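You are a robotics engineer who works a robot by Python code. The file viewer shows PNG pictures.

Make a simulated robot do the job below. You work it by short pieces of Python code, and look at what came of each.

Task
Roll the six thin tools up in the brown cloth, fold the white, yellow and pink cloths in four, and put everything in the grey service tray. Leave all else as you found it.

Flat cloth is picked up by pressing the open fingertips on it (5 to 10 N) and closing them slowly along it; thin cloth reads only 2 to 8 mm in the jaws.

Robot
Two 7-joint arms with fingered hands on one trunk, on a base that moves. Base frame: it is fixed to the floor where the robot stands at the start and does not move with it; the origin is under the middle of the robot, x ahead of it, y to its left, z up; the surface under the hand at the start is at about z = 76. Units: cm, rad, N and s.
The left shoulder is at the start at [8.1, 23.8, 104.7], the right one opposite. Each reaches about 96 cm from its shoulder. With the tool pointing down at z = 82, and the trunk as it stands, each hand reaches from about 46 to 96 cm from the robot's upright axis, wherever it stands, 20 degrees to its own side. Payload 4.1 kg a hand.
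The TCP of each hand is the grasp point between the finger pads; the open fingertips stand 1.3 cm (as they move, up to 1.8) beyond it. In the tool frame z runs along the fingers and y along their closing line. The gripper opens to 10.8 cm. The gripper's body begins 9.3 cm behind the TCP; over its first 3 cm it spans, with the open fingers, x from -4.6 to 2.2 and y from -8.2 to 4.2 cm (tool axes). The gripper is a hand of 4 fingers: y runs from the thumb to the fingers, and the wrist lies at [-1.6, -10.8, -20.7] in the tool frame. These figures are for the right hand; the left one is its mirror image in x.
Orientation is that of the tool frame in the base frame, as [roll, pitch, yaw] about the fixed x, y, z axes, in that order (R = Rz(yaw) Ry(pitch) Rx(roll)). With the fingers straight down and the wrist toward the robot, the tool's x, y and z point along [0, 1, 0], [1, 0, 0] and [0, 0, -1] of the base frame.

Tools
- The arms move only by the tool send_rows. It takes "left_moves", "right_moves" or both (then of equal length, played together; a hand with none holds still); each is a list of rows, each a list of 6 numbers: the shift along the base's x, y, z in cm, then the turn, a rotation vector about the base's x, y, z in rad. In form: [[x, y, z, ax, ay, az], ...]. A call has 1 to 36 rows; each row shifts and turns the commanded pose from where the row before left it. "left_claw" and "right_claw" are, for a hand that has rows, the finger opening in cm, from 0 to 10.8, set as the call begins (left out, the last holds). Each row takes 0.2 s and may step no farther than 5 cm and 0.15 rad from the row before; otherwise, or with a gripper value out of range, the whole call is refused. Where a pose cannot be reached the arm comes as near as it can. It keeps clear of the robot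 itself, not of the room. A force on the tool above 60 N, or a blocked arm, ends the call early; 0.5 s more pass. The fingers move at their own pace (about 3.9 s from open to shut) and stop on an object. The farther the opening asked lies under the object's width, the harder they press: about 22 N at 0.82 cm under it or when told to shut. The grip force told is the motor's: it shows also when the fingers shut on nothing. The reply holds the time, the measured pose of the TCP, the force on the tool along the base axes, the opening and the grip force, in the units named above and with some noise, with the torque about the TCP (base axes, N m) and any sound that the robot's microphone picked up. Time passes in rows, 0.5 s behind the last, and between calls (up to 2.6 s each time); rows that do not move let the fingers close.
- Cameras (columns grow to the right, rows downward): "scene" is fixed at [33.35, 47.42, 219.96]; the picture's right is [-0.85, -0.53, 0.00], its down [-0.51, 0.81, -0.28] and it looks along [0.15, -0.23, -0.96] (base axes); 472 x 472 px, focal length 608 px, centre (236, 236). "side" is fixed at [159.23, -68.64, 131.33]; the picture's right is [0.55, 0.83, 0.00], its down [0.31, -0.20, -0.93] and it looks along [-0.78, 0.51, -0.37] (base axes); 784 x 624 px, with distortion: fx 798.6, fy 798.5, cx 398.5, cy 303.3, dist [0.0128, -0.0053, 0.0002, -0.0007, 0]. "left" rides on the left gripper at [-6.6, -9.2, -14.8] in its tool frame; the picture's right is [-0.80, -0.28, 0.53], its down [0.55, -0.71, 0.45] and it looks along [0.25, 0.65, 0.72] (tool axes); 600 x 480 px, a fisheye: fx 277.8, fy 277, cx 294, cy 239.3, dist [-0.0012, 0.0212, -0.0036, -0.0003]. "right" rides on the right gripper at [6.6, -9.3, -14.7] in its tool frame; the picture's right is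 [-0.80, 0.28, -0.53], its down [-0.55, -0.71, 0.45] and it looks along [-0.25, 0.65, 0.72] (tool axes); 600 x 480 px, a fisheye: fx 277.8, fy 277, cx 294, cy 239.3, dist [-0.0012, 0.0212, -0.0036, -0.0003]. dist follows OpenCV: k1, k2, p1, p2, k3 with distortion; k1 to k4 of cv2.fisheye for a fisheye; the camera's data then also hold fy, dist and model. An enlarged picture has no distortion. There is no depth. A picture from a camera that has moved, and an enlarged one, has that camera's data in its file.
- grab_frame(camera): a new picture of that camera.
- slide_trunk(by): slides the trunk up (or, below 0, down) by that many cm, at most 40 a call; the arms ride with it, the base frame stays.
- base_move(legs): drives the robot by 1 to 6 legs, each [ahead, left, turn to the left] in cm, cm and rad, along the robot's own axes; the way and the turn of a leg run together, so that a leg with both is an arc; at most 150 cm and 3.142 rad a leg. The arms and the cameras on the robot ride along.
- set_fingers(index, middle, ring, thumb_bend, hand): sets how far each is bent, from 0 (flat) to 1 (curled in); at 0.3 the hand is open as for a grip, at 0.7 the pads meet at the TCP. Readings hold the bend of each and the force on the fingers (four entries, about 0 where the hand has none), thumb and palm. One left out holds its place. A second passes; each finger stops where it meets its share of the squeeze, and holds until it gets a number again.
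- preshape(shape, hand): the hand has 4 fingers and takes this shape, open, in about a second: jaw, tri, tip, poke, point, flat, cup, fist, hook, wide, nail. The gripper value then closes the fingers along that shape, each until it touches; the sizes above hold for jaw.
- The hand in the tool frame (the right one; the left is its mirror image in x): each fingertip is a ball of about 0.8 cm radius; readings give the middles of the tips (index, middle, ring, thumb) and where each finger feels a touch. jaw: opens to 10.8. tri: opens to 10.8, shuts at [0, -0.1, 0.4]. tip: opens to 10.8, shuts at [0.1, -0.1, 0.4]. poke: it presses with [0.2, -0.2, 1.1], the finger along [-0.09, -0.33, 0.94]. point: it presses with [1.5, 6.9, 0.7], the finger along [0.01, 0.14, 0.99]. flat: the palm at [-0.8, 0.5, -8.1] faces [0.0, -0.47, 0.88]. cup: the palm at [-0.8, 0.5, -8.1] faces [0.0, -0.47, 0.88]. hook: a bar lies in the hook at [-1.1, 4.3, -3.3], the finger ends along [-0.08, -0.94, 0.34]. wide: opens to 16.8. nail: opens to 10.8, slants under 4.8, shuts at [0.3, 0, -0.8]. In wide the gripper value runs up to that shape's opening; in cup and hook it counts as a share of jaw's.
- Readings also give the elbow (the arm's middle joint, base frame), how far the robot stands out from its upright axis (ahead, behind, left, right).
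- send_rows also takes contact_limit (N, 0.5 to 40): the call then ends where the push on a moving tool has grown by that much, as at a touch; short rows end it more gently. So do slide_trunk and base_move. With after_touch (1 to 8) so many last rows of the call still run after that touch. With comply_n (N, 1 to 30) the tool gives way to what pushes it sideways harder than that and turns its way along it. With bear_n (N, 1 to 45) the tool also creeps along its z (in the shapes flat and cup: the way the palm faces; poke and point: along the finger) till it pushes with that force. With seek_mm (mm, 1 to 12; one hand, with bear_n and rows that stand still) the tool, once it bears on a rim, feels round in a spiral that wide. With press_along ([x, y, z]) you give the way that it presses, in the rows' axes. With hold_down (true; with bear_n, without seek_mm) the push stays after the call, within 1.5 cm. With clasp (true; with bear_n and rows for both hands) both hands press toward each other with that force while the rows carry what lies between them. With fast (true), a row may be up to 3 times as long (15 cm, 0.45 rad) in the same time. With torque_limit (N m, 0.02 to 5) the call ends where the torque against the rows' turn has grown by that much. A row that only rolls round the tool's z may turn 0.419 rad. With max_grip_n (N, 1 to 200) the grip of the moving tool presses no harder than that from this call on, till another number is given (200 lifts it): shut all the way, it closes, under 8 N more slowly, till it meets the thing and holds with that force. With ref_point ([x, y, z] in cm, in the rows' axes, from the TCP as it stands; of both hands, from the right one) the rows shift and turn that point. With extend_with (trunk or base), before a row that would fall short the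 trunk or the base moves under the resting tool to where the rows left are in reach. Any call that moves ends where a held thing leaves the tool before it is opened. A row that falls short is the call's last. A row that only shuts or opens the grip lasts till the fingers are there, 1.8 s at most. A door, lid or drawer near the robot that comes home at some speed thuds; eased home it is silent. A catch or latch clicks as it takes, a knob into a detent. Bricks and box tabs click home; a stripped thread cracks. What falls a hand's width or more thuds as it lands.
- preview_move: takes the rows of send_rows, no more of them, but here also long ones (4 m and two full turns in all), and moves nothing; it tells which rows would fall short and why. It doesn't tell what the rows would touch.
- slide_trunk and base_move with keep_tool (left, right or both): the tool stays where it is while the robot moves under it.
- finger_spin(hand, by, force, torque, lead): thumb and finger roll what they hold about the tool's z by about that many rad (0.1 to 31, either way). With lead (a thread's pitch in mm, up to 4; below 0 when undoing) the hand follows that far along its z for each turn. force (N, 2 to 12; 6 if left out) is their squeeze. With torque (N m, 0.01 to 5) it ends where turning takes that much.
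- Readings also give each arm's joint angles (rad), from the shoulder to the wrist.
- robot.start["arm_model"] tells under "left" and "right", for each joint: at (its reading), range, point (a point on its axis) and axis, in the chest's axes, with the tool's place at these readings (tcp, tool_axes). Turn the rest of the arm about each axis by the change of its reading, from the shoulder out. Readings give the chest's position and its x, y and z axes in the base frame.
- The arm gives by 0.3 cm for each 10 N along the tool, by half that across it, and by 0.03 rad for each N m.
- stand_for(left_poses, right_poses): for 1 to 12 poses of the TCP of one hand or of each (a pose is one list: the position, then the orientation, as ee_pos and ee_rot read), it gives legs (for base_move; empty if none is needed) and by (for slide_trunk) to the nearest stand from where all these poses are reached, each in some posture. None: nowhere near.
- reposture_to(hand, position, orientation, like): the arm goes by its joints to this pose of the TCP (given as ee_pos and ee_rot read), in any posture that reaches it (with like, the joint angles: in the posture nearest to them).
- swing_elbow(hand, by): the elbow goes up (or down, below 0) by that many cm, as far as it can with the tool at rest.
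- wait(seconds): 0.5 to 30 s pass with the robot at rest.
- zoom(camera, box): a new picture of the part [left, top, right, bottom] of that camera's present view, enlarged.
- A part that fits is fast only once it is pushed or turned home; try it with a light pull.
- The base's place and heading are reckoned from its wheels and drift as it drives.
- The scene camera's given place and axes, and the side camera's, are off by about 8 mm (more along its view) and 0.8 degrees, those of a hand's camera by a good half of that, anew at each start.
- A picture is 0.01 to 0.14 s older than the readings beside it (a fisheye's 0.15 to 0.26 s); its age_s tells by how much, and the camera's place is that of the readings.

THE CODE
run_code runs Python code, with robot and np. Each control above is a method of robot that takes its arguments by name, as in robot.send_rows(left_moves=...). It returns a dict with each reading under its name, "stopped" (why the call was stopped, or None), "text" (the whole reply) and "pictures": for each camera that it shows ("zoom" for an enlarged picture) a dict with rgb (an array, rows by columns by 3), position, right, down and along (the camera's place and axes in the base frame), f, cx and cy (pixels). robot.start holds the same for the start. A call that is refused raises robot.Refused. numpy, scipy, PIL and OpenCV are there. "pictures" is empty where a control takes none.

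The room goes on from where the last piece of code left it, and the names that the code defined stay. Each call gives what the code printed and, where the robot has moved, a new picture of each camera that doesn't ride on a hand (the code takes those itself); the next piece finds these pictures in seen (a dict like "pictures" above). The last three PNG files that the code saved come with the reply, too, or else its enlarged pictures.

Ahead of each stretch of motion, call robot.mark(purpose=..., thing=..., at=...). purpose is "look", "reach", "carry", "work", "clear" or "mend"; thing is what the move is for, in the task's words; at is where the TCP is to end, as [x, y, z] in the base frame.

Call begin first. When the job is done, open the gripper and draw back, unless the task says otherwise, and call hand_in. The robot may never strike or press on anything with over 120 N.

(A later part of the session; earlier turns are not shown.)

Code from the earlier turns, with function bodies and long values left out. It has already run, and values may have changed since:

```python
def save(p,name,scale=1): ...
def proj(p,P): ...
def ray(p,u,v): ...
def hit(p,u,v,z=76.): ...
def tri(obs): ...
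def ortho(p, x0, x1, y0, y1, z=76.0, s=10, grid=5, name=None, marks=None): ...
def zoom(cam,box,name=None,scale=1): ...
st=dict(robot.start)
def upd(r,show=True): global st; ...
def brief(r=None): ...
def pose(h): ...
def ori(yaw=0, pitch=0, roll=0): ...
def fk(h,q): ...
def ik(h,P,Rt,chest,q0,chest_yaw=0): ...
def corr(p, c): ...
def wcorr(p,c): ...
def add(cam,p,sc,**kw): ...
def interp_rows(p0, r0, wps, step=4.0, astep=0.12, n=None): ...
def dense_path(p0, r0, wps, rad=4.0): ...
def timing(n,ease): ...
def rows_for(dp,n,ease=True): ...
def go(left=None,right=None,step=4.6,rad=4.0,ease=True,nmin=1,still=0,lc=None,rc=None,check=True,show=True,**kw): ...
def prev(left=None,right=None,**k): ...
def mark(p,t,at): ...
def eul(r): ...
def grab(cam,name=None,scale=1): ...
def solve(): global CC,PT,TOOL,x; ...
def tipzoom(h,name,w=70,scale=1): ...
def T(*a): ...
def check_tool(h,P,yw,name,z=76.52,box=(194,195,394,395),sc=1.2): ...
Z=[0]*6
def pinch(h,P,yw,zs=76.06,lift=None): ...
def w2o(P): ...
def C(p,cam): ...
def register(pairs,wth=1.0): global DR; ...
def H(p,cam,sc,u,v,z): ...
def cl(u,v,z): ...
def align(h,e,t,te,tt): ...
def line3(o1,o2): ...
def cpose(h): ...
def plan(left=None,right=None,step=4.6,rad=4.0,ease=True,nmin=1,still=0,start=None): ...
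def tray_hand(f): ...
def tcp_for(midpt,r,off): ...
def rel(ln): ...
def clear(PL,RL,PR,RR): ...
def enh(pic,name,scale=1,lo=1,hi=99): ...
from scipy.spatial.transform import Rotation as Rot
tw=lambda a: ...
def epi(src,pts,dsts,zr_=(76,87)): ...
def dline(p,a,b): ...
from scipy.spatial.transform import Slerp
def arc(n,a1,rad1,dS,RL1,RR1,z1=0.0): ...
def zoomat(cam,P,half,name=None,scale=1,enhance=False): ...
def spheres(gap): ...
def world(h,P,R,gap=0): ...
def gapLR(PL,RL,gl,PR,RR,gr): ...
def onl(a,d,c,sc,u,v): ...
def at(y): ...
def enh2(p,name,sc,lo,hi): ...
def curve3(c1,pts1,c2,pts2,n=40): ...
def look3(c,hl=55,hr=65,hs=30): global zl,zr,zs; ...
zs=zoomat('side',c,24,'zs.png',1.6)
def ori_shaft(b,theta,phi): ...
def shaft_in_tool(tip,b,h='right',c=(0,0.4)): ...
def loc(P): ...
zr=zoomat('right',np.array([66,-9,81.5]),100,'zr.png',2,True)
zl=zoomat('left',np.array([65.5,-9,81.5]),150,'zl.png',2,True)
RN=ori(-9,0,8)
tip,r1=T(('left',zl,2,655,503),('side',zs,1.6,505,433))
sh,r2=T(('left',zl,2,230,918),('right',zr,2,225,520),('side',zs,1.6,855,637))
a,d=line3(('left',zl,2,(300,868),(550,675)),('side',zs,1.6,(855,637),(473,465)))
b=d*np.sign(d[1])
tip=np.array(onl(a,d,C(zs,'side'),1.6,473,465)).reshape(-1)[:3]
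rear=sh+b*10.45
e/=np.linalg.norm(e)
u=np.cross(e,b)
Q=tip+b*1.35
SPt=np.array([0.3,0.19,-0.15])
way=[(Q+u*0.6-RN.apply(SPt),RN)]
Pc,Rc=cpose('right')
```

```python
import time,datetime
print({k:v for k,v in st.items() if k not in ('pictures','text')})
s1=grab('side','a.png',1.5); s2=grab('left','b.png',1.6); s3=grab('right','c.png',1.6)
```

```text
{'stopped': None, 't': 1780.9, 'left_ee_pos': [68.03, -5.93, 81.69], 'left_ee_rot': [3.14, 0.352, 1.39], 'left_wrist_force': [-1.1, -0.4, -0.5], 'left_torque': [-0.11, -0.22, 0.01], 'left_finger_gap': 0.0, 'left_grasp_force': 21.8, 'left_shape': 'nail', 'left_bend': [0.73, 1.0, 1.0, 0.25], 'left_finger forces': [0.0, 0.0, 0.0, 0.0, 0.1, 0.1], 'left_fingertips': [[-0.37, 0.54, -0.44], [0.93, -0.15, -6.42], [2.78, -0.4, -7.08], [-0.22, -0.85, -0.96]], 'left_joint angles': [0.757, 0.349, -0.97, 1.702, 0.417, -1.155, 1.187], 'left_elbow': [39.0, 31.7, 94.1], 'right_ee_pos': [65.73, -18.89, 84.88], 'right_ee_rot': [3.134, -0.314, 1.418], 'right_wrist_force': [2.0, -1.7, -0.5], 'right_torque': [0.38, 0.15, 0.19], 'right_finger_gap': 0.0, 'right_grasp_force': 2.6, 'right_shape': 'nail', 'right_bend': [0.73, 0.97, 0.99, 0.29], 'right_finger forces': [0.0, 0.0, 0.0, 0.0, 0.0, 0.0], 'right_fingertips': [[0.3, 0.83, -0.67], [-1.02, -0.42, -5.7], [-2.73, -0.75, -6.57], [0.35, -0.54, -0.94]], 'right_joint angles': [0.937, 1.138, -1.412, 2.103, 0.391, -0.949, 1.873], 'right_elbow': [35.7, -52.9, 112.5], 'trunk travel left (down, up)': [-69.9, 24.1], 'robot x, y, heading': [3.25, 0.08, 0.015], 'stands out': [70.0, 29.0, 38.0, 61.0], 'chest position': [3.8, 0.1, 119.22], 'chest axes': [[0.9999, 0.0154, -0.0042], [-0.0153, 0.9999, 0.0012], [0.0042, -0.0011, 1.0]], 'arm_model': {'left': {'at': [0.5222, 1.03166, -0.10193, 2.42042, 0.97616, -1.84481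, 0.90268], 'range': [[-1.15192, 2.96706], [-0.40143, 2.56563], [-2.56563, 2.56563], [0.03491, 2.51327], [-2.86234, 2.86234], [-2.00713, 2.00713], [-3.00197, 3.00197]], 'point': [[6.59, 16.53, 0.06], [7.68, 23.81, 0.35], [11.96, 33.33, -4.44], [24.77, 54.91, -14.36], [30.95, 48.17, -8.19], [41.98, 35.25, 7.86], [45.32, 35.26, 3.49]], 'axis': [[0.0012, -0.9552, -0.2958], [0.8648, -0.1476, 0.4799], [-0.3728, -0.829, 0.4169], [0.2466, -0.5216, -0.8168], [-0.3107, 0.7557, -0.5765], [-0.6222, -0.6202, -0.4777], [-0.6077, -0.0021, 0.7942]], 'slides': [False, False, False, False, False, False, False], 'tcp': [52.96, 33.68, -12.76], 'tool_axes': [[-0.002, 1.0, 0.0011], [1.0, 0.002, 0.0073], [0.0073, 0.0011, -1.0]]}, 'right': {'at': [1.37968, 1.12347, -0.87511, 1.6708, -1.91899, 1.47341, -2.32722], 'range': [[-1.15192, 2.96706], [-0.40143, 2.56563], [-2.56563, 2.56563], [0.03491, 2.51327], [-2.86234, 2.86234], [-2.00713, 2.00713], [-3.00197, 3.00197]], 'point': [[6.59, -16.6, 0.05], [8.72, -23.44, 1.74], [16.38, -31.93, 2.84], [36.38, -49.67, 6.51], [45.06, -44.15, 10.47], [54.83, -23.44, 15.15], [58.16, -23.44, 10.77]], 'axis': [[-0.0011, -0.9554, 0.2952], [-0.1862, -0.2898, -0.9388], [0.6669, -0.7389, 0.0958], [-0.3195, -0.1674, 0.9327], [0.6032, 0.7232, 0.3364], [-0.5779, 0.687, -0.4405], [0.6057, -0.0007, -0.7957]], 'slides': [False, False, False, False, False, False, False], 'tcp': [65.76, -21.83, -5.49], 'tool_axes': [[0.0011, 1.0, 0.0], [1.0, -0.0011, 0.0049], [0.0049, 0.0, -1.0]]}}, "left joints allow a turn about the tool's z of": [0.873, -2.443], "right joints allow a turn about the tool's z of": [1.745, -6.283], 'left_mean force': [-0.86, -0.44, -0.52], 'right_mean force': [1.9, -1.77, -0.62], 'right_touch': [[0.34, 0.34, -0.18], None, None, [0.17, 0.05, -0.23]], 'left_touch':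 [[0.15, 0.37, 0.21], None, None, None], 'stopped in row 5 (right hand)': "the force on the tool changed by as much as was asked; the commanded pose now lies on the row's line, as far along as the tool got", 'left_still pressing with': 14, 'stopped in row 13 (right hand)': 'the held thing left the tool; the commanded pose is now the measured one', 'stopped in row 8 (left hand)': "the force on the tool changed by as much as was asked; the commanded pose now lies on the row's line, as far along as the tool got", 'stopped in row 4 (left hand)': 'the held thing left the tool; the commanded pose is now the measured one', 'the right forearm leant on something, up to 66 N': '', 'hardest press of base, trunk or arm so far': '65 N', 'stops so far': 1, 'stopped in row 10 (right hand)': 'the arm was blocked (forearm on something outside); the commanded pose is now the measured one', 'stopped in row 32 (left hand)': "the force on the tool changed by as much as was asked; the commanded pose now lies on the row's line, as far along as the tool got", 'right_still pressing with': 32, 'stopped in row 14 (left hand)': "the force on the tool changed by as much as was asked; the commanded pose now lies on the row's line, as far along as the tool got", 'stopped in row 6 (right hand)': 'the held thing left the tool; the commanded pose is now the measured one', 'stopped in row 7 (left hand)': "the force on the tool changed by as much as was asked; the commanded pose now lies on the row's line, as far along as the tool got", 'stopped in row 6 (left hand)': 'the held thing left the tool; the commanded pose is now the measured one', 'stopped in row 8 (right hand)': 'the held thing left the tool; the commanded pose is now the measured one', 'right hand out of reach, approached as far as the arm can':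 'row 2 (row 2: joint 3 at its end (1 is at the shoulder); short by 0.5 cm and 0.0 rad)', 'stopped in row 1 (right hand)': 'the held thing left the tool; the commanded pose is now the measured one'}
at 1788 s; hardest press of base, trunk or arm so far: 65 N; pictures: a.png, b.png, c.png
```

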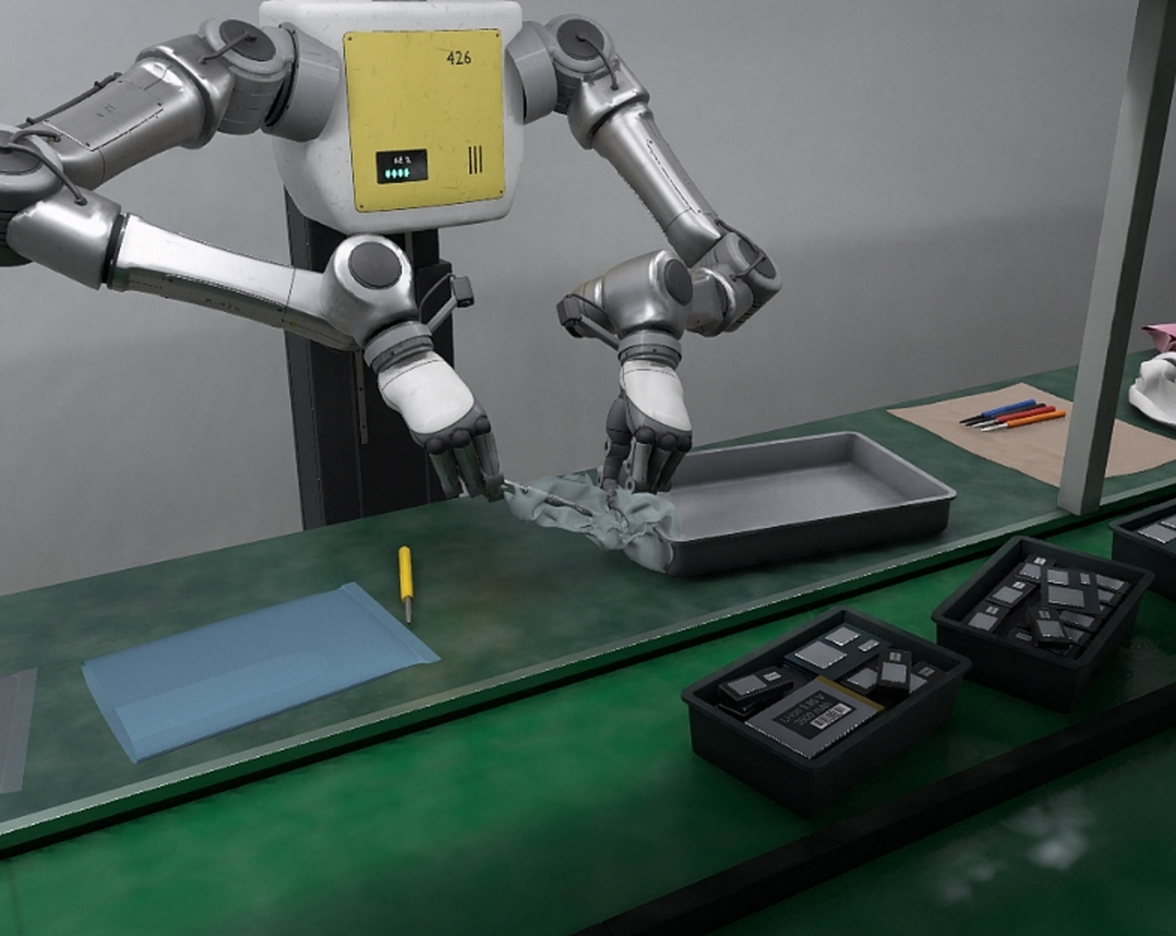

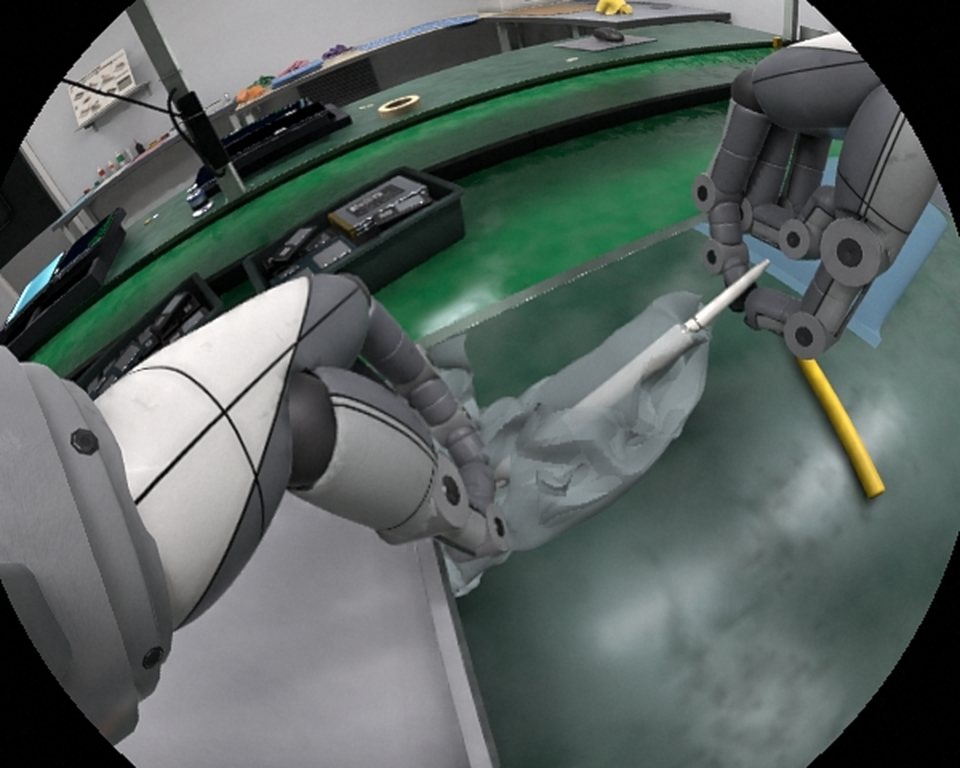

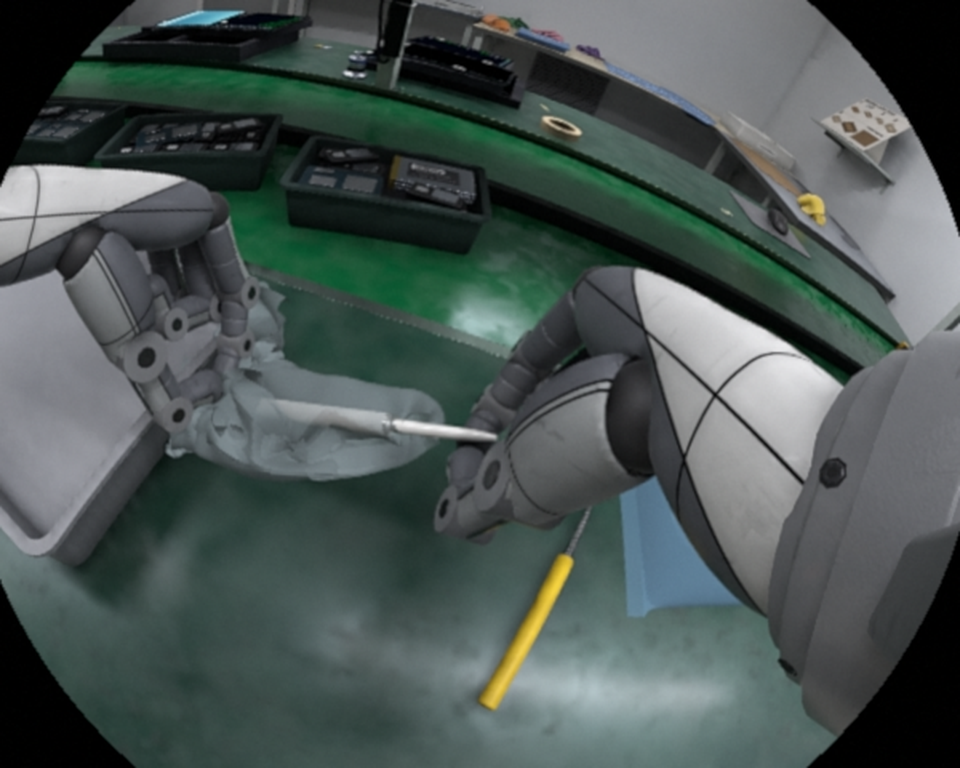

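```python
look3(np.array([66.6,-15.2,85.9]),45,45,50)
```

```text
at 1793 s; hardest press of base, trunk or arm so far: 65 N; pictures: zl.png, zr.png, zs.png
```

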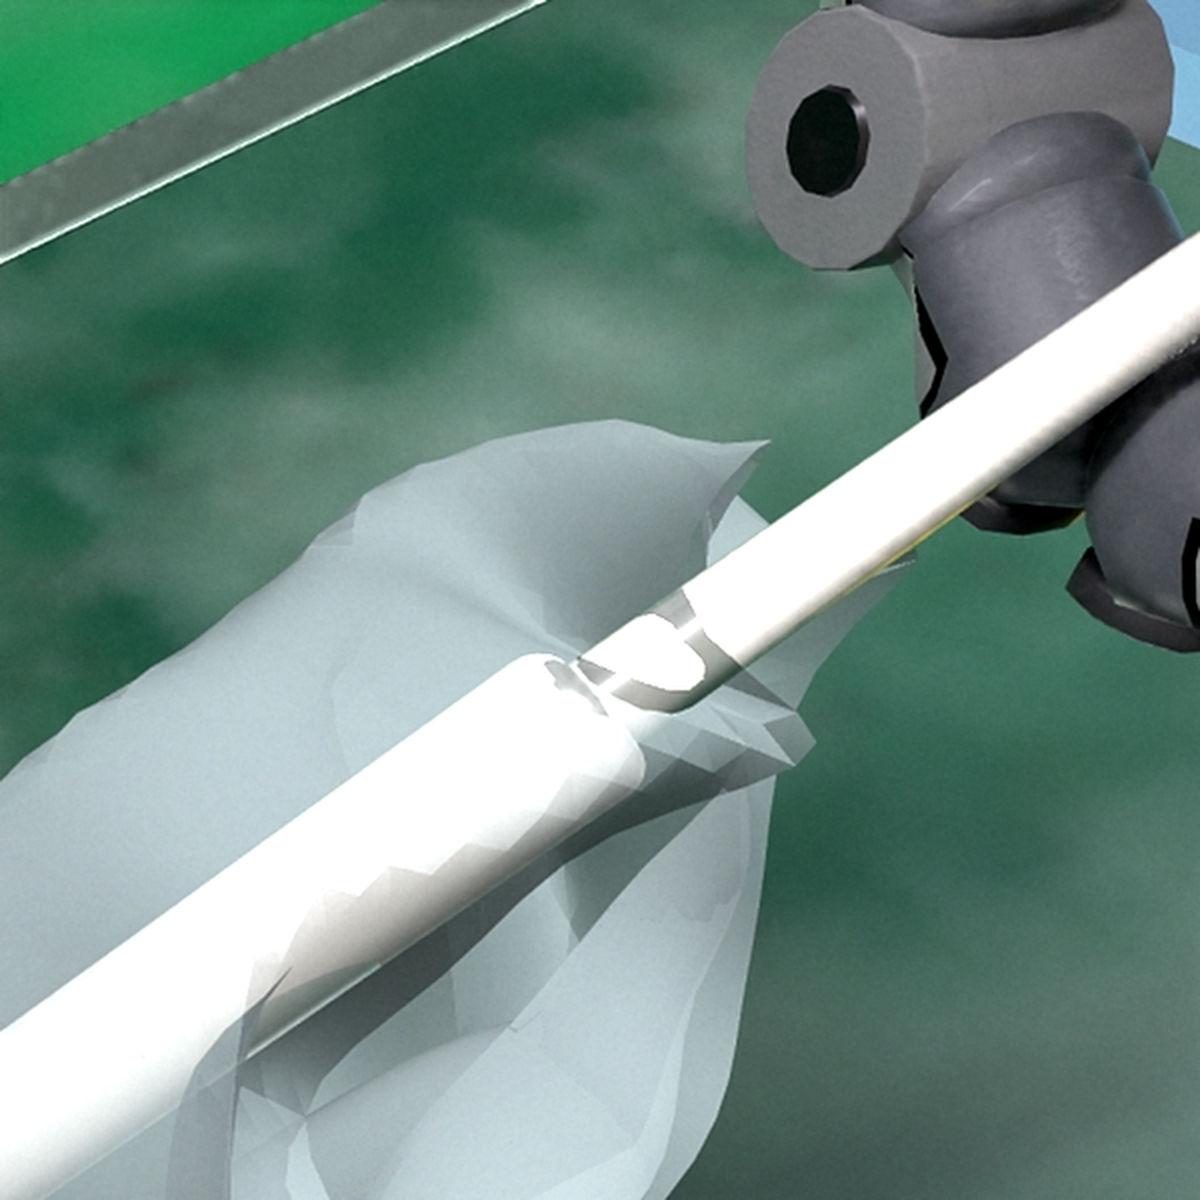

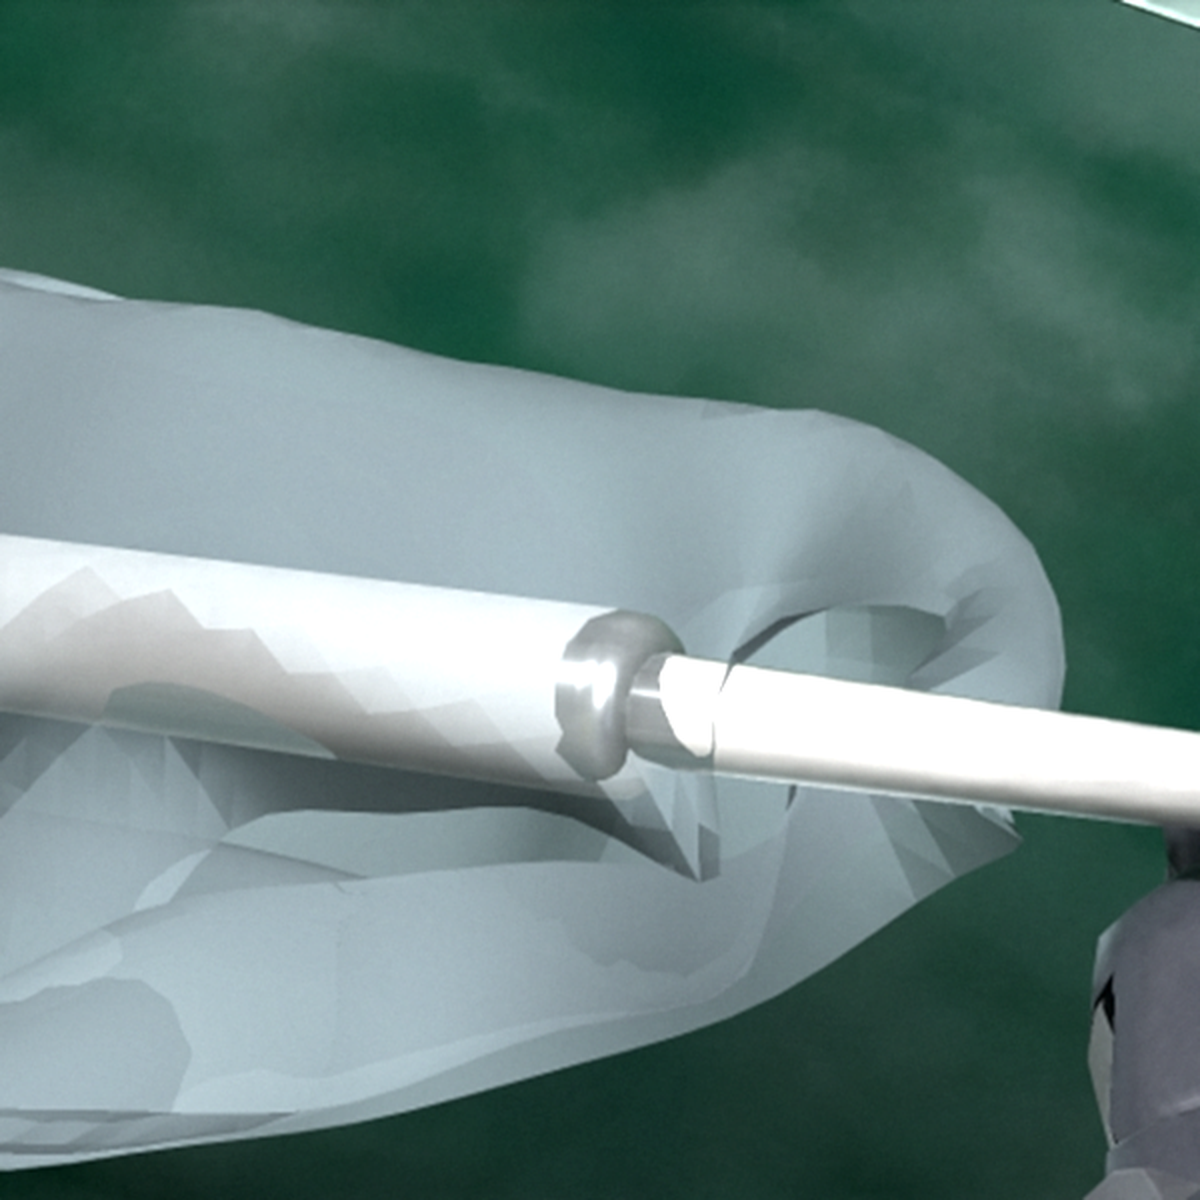

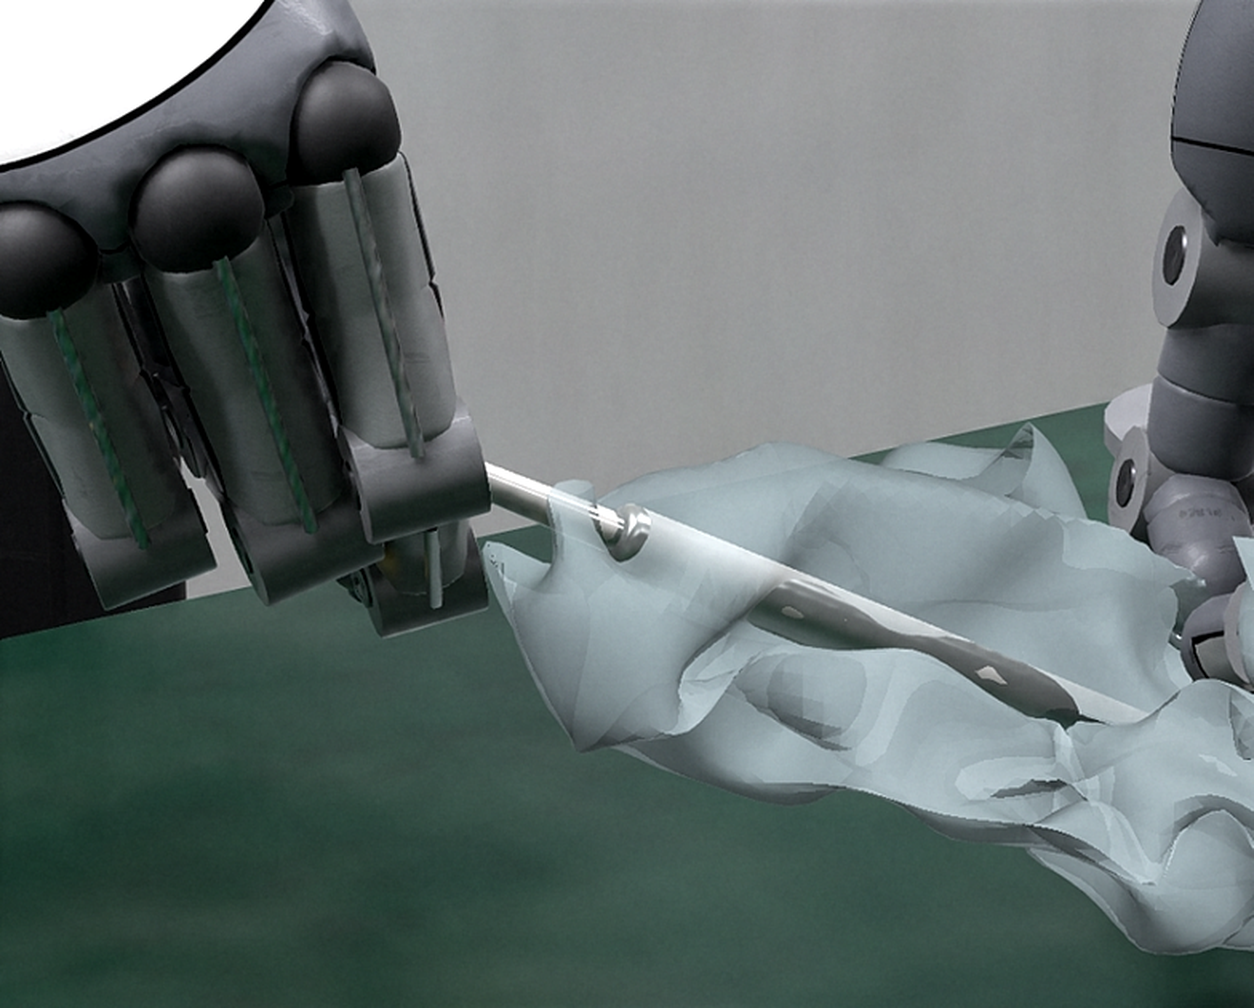

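```python
t0=time.time()
sh,e=T(('left',zl,2,598,708),('right',zr,2,622,695),('side',zs,1.6,628,533)); print('shoulder',sh,e)
a_,d_=line3(('left',zl,2,(717,626),(1200,285)),('side',zs,1.6,(487,481),(1060,701))); 
if d_[1]<0: d_=-d_
print(a_,d_, np.degrees(np.arcsin(-d_[2])))
tip=sh-4.5*d_; print('tip',tip)
shaft_in_tool(tip,d_,'right',(0.2,-0.15))
print(T(('left',s2,1.6,769,260),('right',s3,1.6,497,438)))
zl2=zoomat('left',tip,45,'zl.png',1.5); zr2=zoomat('right',tip,45,'zr.png',1.5)
print(np.array(proj(C(zl2,'left'),tip))*1.5,np.array(proj(C(zr2,'right'),tip))*1.5)
print(time.time()-t0)
```

```text
shoulder [ 66.33 -15.29  85.43] [0.15 0.04 0.14]
plane angle 72.0
[ 67.02167728 -11.62196224  83.31739672] [ 0.16486274  0.85844398 -0.48568941] 29.05765077254942
tip [ 65.58811766 -19.15299792  87.61560236]
station 1.60 centre [ 1.67 -0.04 -1.52] perp 2.01 bt [0.68 0.03 0.73]
(array([ 65.76, -19.36,  87.68]), array([0.08, 0.08]))
[369.33713489 510.36740838] [444.78823506 440.68877974]
79.3029272556305
at 1796 s; hardest press of base, trunk or arm so far: 65 N; pictures: zl.png, zr.png
```

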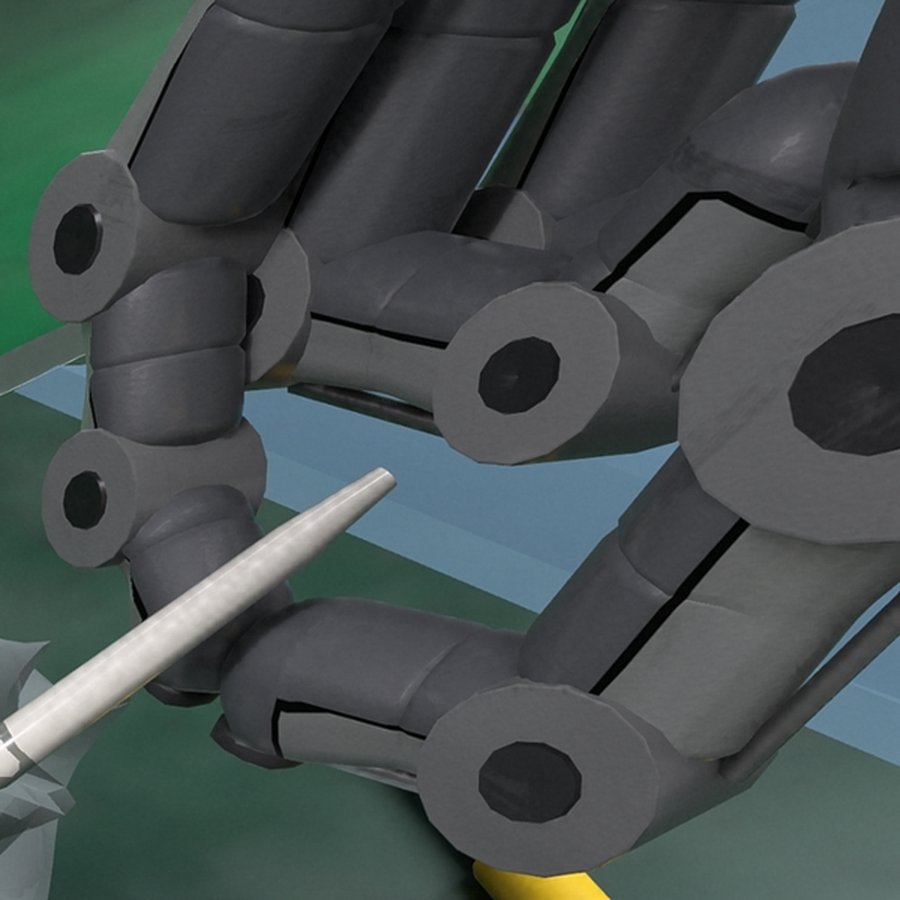

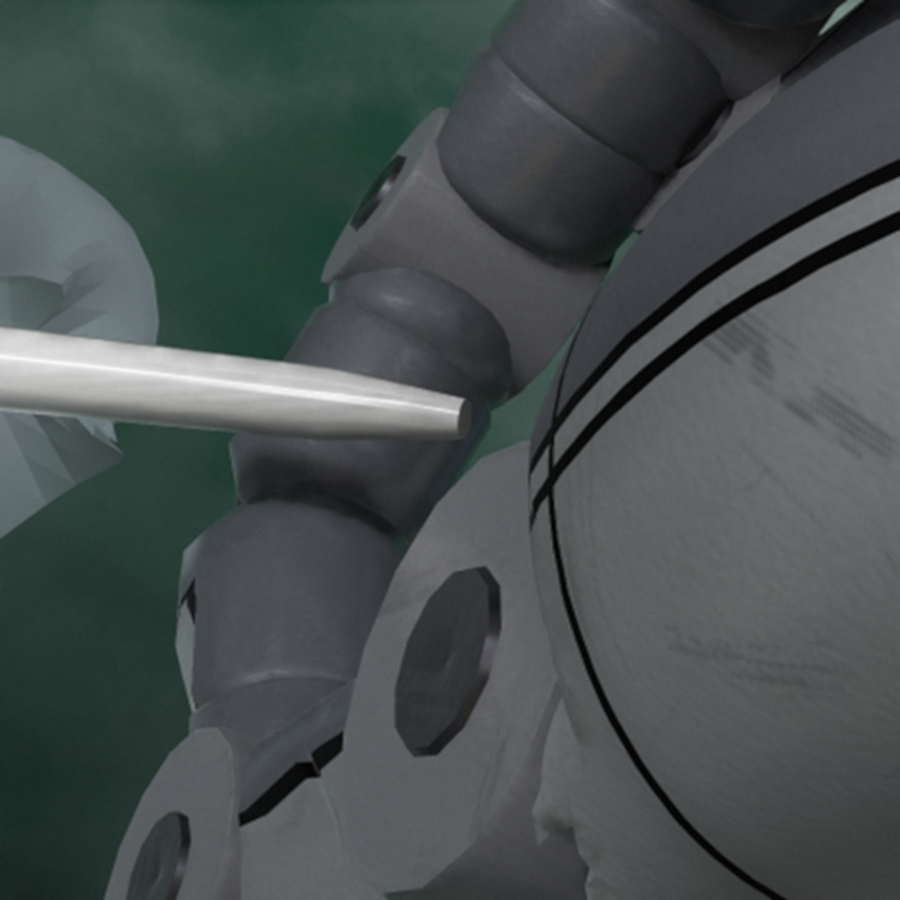

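```python
tip,e=T(('left',zl2,1.5,388,476),('right',zr2,1.5,463,417)); print(tip,e)
b=(sh-tip); print(np.linalg.norm(b)); b/=np.linalg.norm(b); print(b)
print(pose('right')[0], cpose('right')[0])
for phi in (66,75):
    Rg=ori_shaft(b,0,phi); print(phi, (Rg*pose('right')[1].inv()).as_rotvec(degrees=True).round(1), Rg.apply([0,0,1]).round(2))
```

```text
[ 65.55 -19.16  88.  ] [0.02 0.02]
4.710647513877468
[ 0.16558233  0.82154311 -0.54557256]
[ 65.73 -18.89  84.88] [ 65.73 -18.89  84.88]
66 [-26.6   5.2  -2.6] [-0.03 -0.15 -0.99]
75 [-35.4   6.7  -2.6] [-0.06 -0.3  -0.95]
at 1796 s; hardest press of base, trunk or arm so far: 65 N; pictures: none, as the robot has not moved
```

```python
t0=time.time()
PL,RL=pose('left')
for phi in (50,58,66):
    Rg=ori_shaft(b,0,phi); Pg=tip+1.05*b-Rg.apply([0.2,0,-0.12]); print(phi,Pg.round(2),gapLR(PL,RL,0,Pg,Rg,1.7))
phi=58; Rg=ori_shaft(b,0,phi); Pg=tip+1.05*b-Rg.apply([0.2,0,-0.12])
assert gapLR(PL,RL,0,Pg,Rg,1.7)[0]>1.0
mark('mend','silver thin tool caught in the sleeve',Pg)
r=upd(robot.send_rows(right_moves=[Z]*1,right_claw=1.8),False); print(r['right_finger_gap'],r['t'],time.time()-t0)
r=go(right=[(Pg,Rg)],step=1.5,show=False); print(r['right_ee_pos'],r['t'],time.time()-t0)
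zl2=zoomat('left',tip+b,40,'zl.png',1.5); print(time.time()-t0)
print(np.array(proj(C(zl2,'left'),tip))*1.5, np.array(proj(C(zl2,'left'),tip+3*b))*1.5)
print(r['right_fingertips'])
```

```text
50 [ 65.69 -18.48  87.28] (4.3, 15, 15)
58 [ 65.68 -18.5   87.31] (2.2, 15, 15)
66 [ 65.68 -18.51  87.34] (0.1, 15, 15)
2.01 1797.3 25.90452218055725
[65.68, -18.44, 87.35] 1799.2 71.16462063789368
75.46397805213928
[506.54004838 405.21871637] [150.14307391 672.17585177]
[[0.22, 1.8, -0.79], [-0.94, -0.4, -5.05], [-2.73, -0.78, -5.98], [0.14, -1.73, -0.93]]
at 1799 s; hardest press of base, trunk or arm so far: 65 N; pictures: scene, side, zl.png
```

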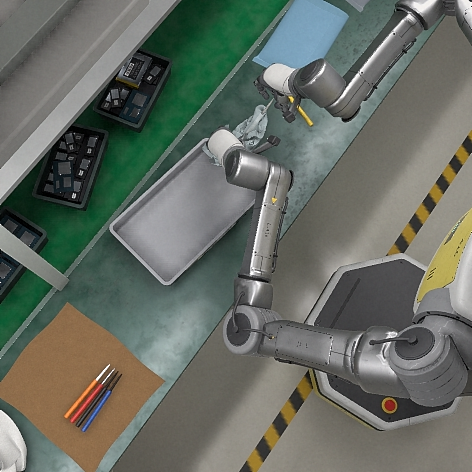

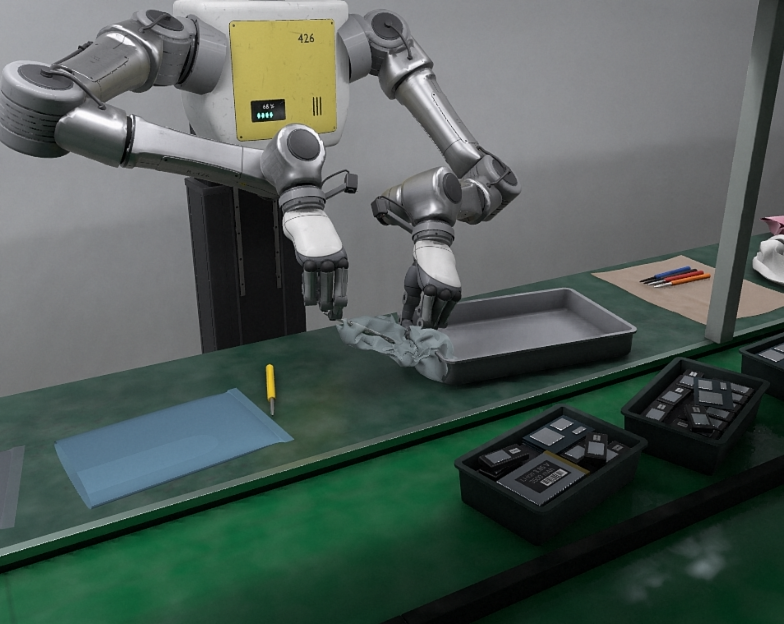

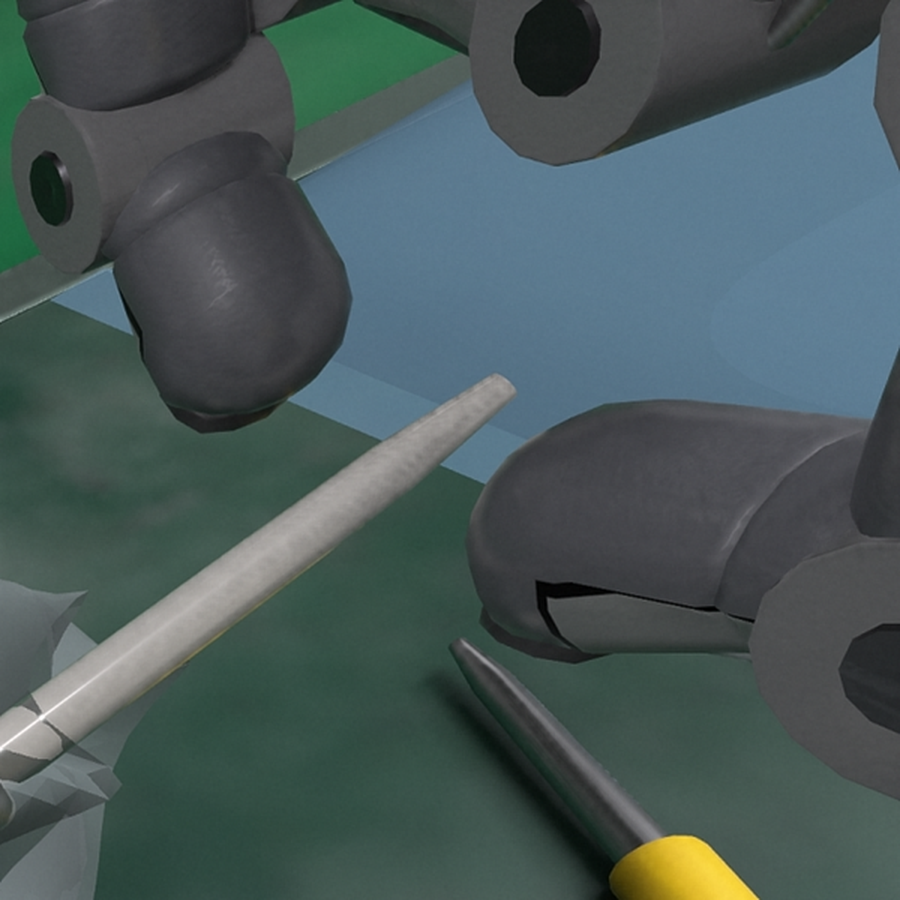

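```python
t0=time.time()
r=upd(robot.send_rows(right_moves=[[0,0.02,0.16,0,0,0],Z,Z,Z],right_claw=0,max_grip_n=14),False)
print(r['t'],r['right_finger_gap'],r['right_finger forces'],r['right_fingertips'],r.get('right_touch'),time.time()-t0)
ff=r['right_finger forces']
if ff[0]>2 and ff[4]>2:
    tip1=tip+[0,0,0.1]; rear=tip1+15*b
    bn=np.array([0.11,0.965,-0.24]); bn/=np.linalg.norm(bn)
    ax=np.cross(b,bn); ang=np.arcsin(np.linalg.norm(ax)); ax/=np.linalg.norm(ax)
    P,R=cpose('right'); W=[]
    for f,push in((0.5,0.1),(1.0,0.6),(1.0,3.4)):
        dR=Rot.from_rotvec(ax*ang*f); W.append((rear+[0,0,0.35*f]+dR.apply(P-rear)+push*dR.apply(b),dR*R))
    print([w[0].round(2) for w in W],gapLR(PL,RL,0,W[-1][0],W[-1][1],0))
    r=go(right=W,step=0.9,rad=1.0,show=False,max_grip_n=20)
    print(r['t'],r['stopped'],r['right_ee_pos'],r['right_finger_gap'],r['right_finger forces'],r['right_wrist_force'],r['left_wrist_force'])
c=pose('right')[0]+[0,2,0]
zl=zoomat('left',c,60,'zl.png',1.5); zs=zoomat('side',c+[0,3,-1],60,'zs.png',1.5); print(time.time()-t0)
```

```text
1803.3 0.0 [0.0, 0.0, 0.1, 0.1, 0.1, 0.1] [[0.34, 1.04, -0.75], [-0.94, -0.4, -5.05], [-2.73, -0.78, -5.98], [0.26, -0.43, -0.96]] None 82.01862812042236
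101.50538754463196
at 1804 s; hardest press of base, trunk or arm so far: 65 N; pictures: scene, side, zl.png, zs.png
```

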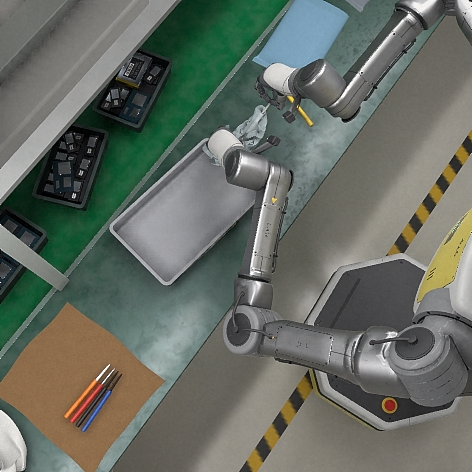

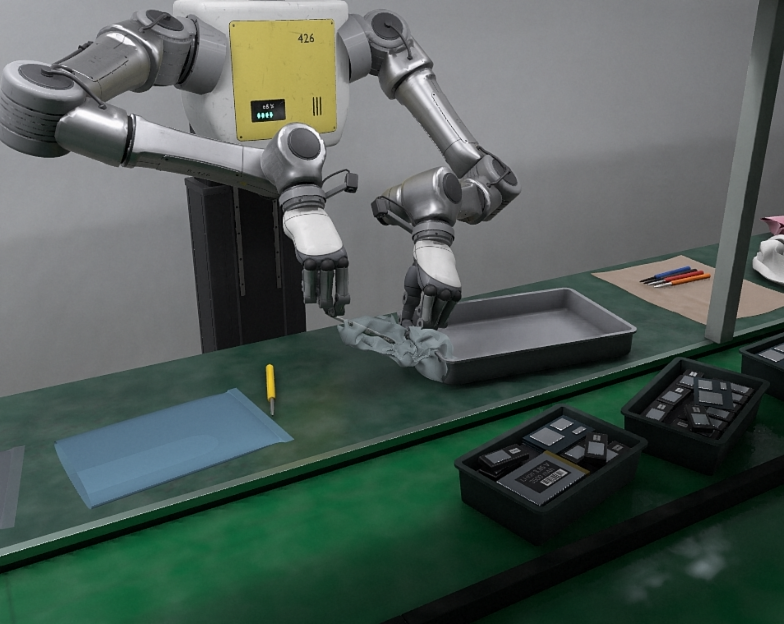

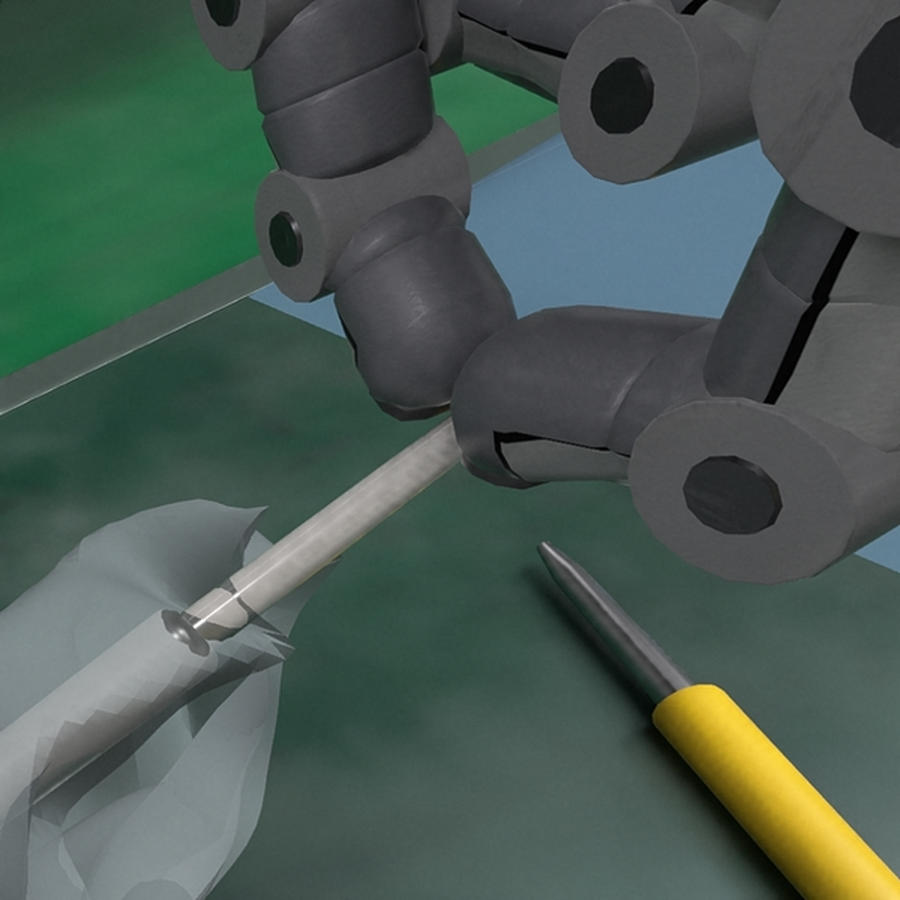

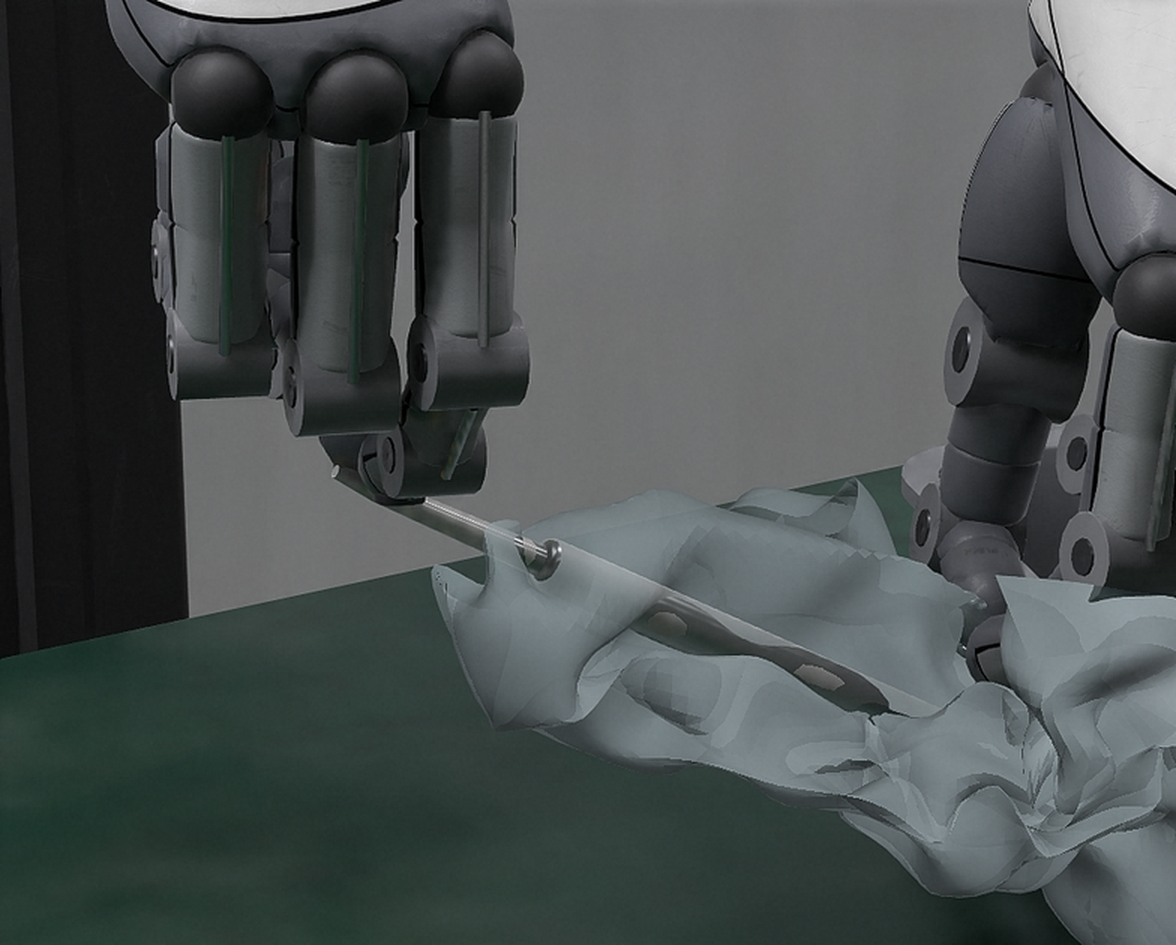

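```python
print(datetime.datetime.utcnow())
sh2,e_=T(('left',zl,1.5,183,634),('side',zs,1.5,549,560)); print('shoulder now',sh2,e_)
print('A',T(('left',zl,1.5,292,648),('side',zs,1.5,522,545)))
e=np.cross(b,[0,0,1.]); e/=np.linalg.norm(e); u=np.cross(e,b)
SH=np.array([66.33,-15.29,85.5])
def rel(a,f,up,o=None): return (SH if o is None else o)+a*b+f*e+up*u
for th in (20,35):
    for phi in (40,50,60):
        Rg=ori_shaft(b,th,phi)
        Pg=rel(-0.6,-0.3,0.3)-Rg.apply([0.25,0.15,0.05]); Pe=Pg+3.5*b+1.2*u+0.5*e
        q=robot.preview_move(**plan(right=[(Pg,Rg),(Pe,Rg)]))['text']
        print(th,phi,Pg.round(2),gapLR(PL,RL,0,Pg,Rg,2.6),gapLR(PL,RL,0,Pe,Rg,0),'short' if 'fall short' in q else 'ok', 'wrist',(Pg+Rg.apply([-1.6,-10.8,-20.7])).round(0))
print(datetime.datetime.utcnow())
```

```text
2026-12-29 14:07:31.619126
shoulder now [ 66.68 -15.19  85.65] [0.17 0.17]
A (array([ 65.78, -15.53,  85.81]), array([0.43, 0.43]))
20 40 [ 65.83 -15.82  86.02] (6.2, 15, 15) (2.8, 15, 15) ok wrist [ 50. -23. 102.]
20 50 [ 65.82 -15.82  86.06] (4.0, 15, 15) (1.3, 15, 15) ok wrist [ 50. -19. 103.]
20 60 [ 65.8  -15.81  86.1 ] (2.4, 15, 15) (1.0, 15, 15) ok wrist [ 50. -16. 103.]
35 40 [ 65.88 -15.84  86.01] (8.6, 2, 1) (5.3, 2, 1) ok wrist [ 48. -25.  98.]
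35 50 [ 65.86 -15.84  86.04] (7.6, 15, 12) (4.6, 15, 12) ok wrist [ 47. -21.  99.]
35 60 [ 65.84 -15.83  86.08] (5.5, 15, 12) (2.6, 15, 12) ok wrist [ 46. -18.  99.]
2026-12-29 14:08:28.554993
at 1807 s; hardest press of base, trunk or arm so far: 65 N; pictures: scene, side
```

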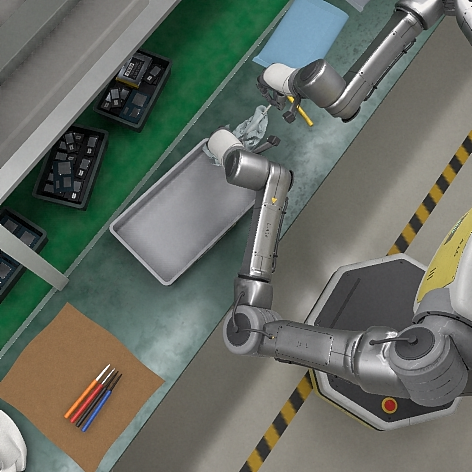

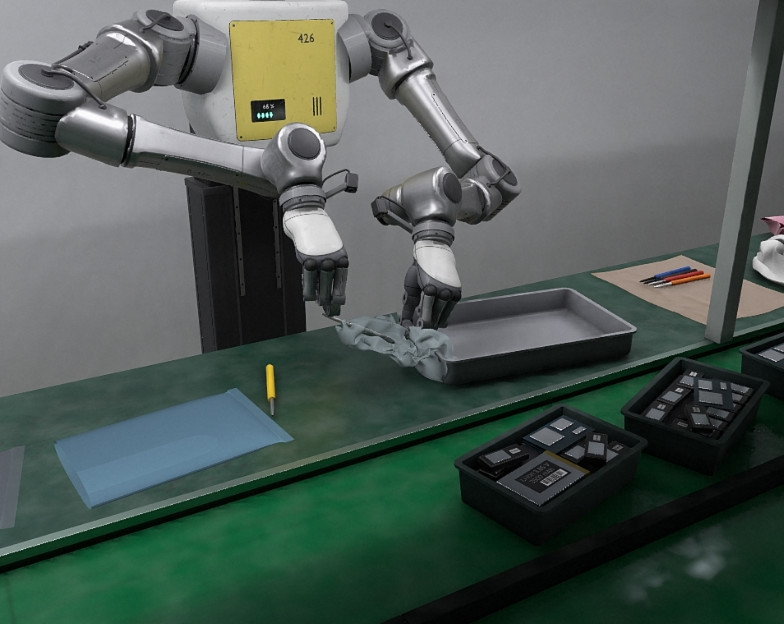

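```python
t0=time.time()
SH=np.array([66.45,-15.25,85.65])
Rg=ori_shaft(b,35,50); Pg=rel(-0.6,-0.3,0.3)-Rg.apply([0.25,0.15,0.05])
mark('mend','hem of the sleeve over the silver tool',Pg)
P,R=cpose('right'); Rm=Slerp([0,1],Rot.concatenate([R,Rg]))(0.6)
r=go(right=[(rel(-2.6,-0.3,1.2),Rm),(Pg,Rg)],step=2.2,rad=1,nmin=8,rc=2.6,show=False,check=False)
print(r['t'],r['right_ee_pos'],r['right_fingertips'])
zl=zoomat('left',SH,45,'zl.png',1.6); zr=zoomat('right',SH,50,'zr.png',1.6); zs=zoomat('side',SH,36,'zs.png',1.3); print(time.time()-t0)
```

```text
1809.1 [66.0, -15.78, 86.17] [[0.14, 2.1, -0.75], [-0.94, -0.4, -5.05], [-2.64, -0.8, -6.04], [0.04, -2.21, -0.86]]
77.4757878780365
at 1810 s; hardest press of base, trunk or arm so far: 65 N; pictures: scene, side, zl.png, zr.png, zs.png
```

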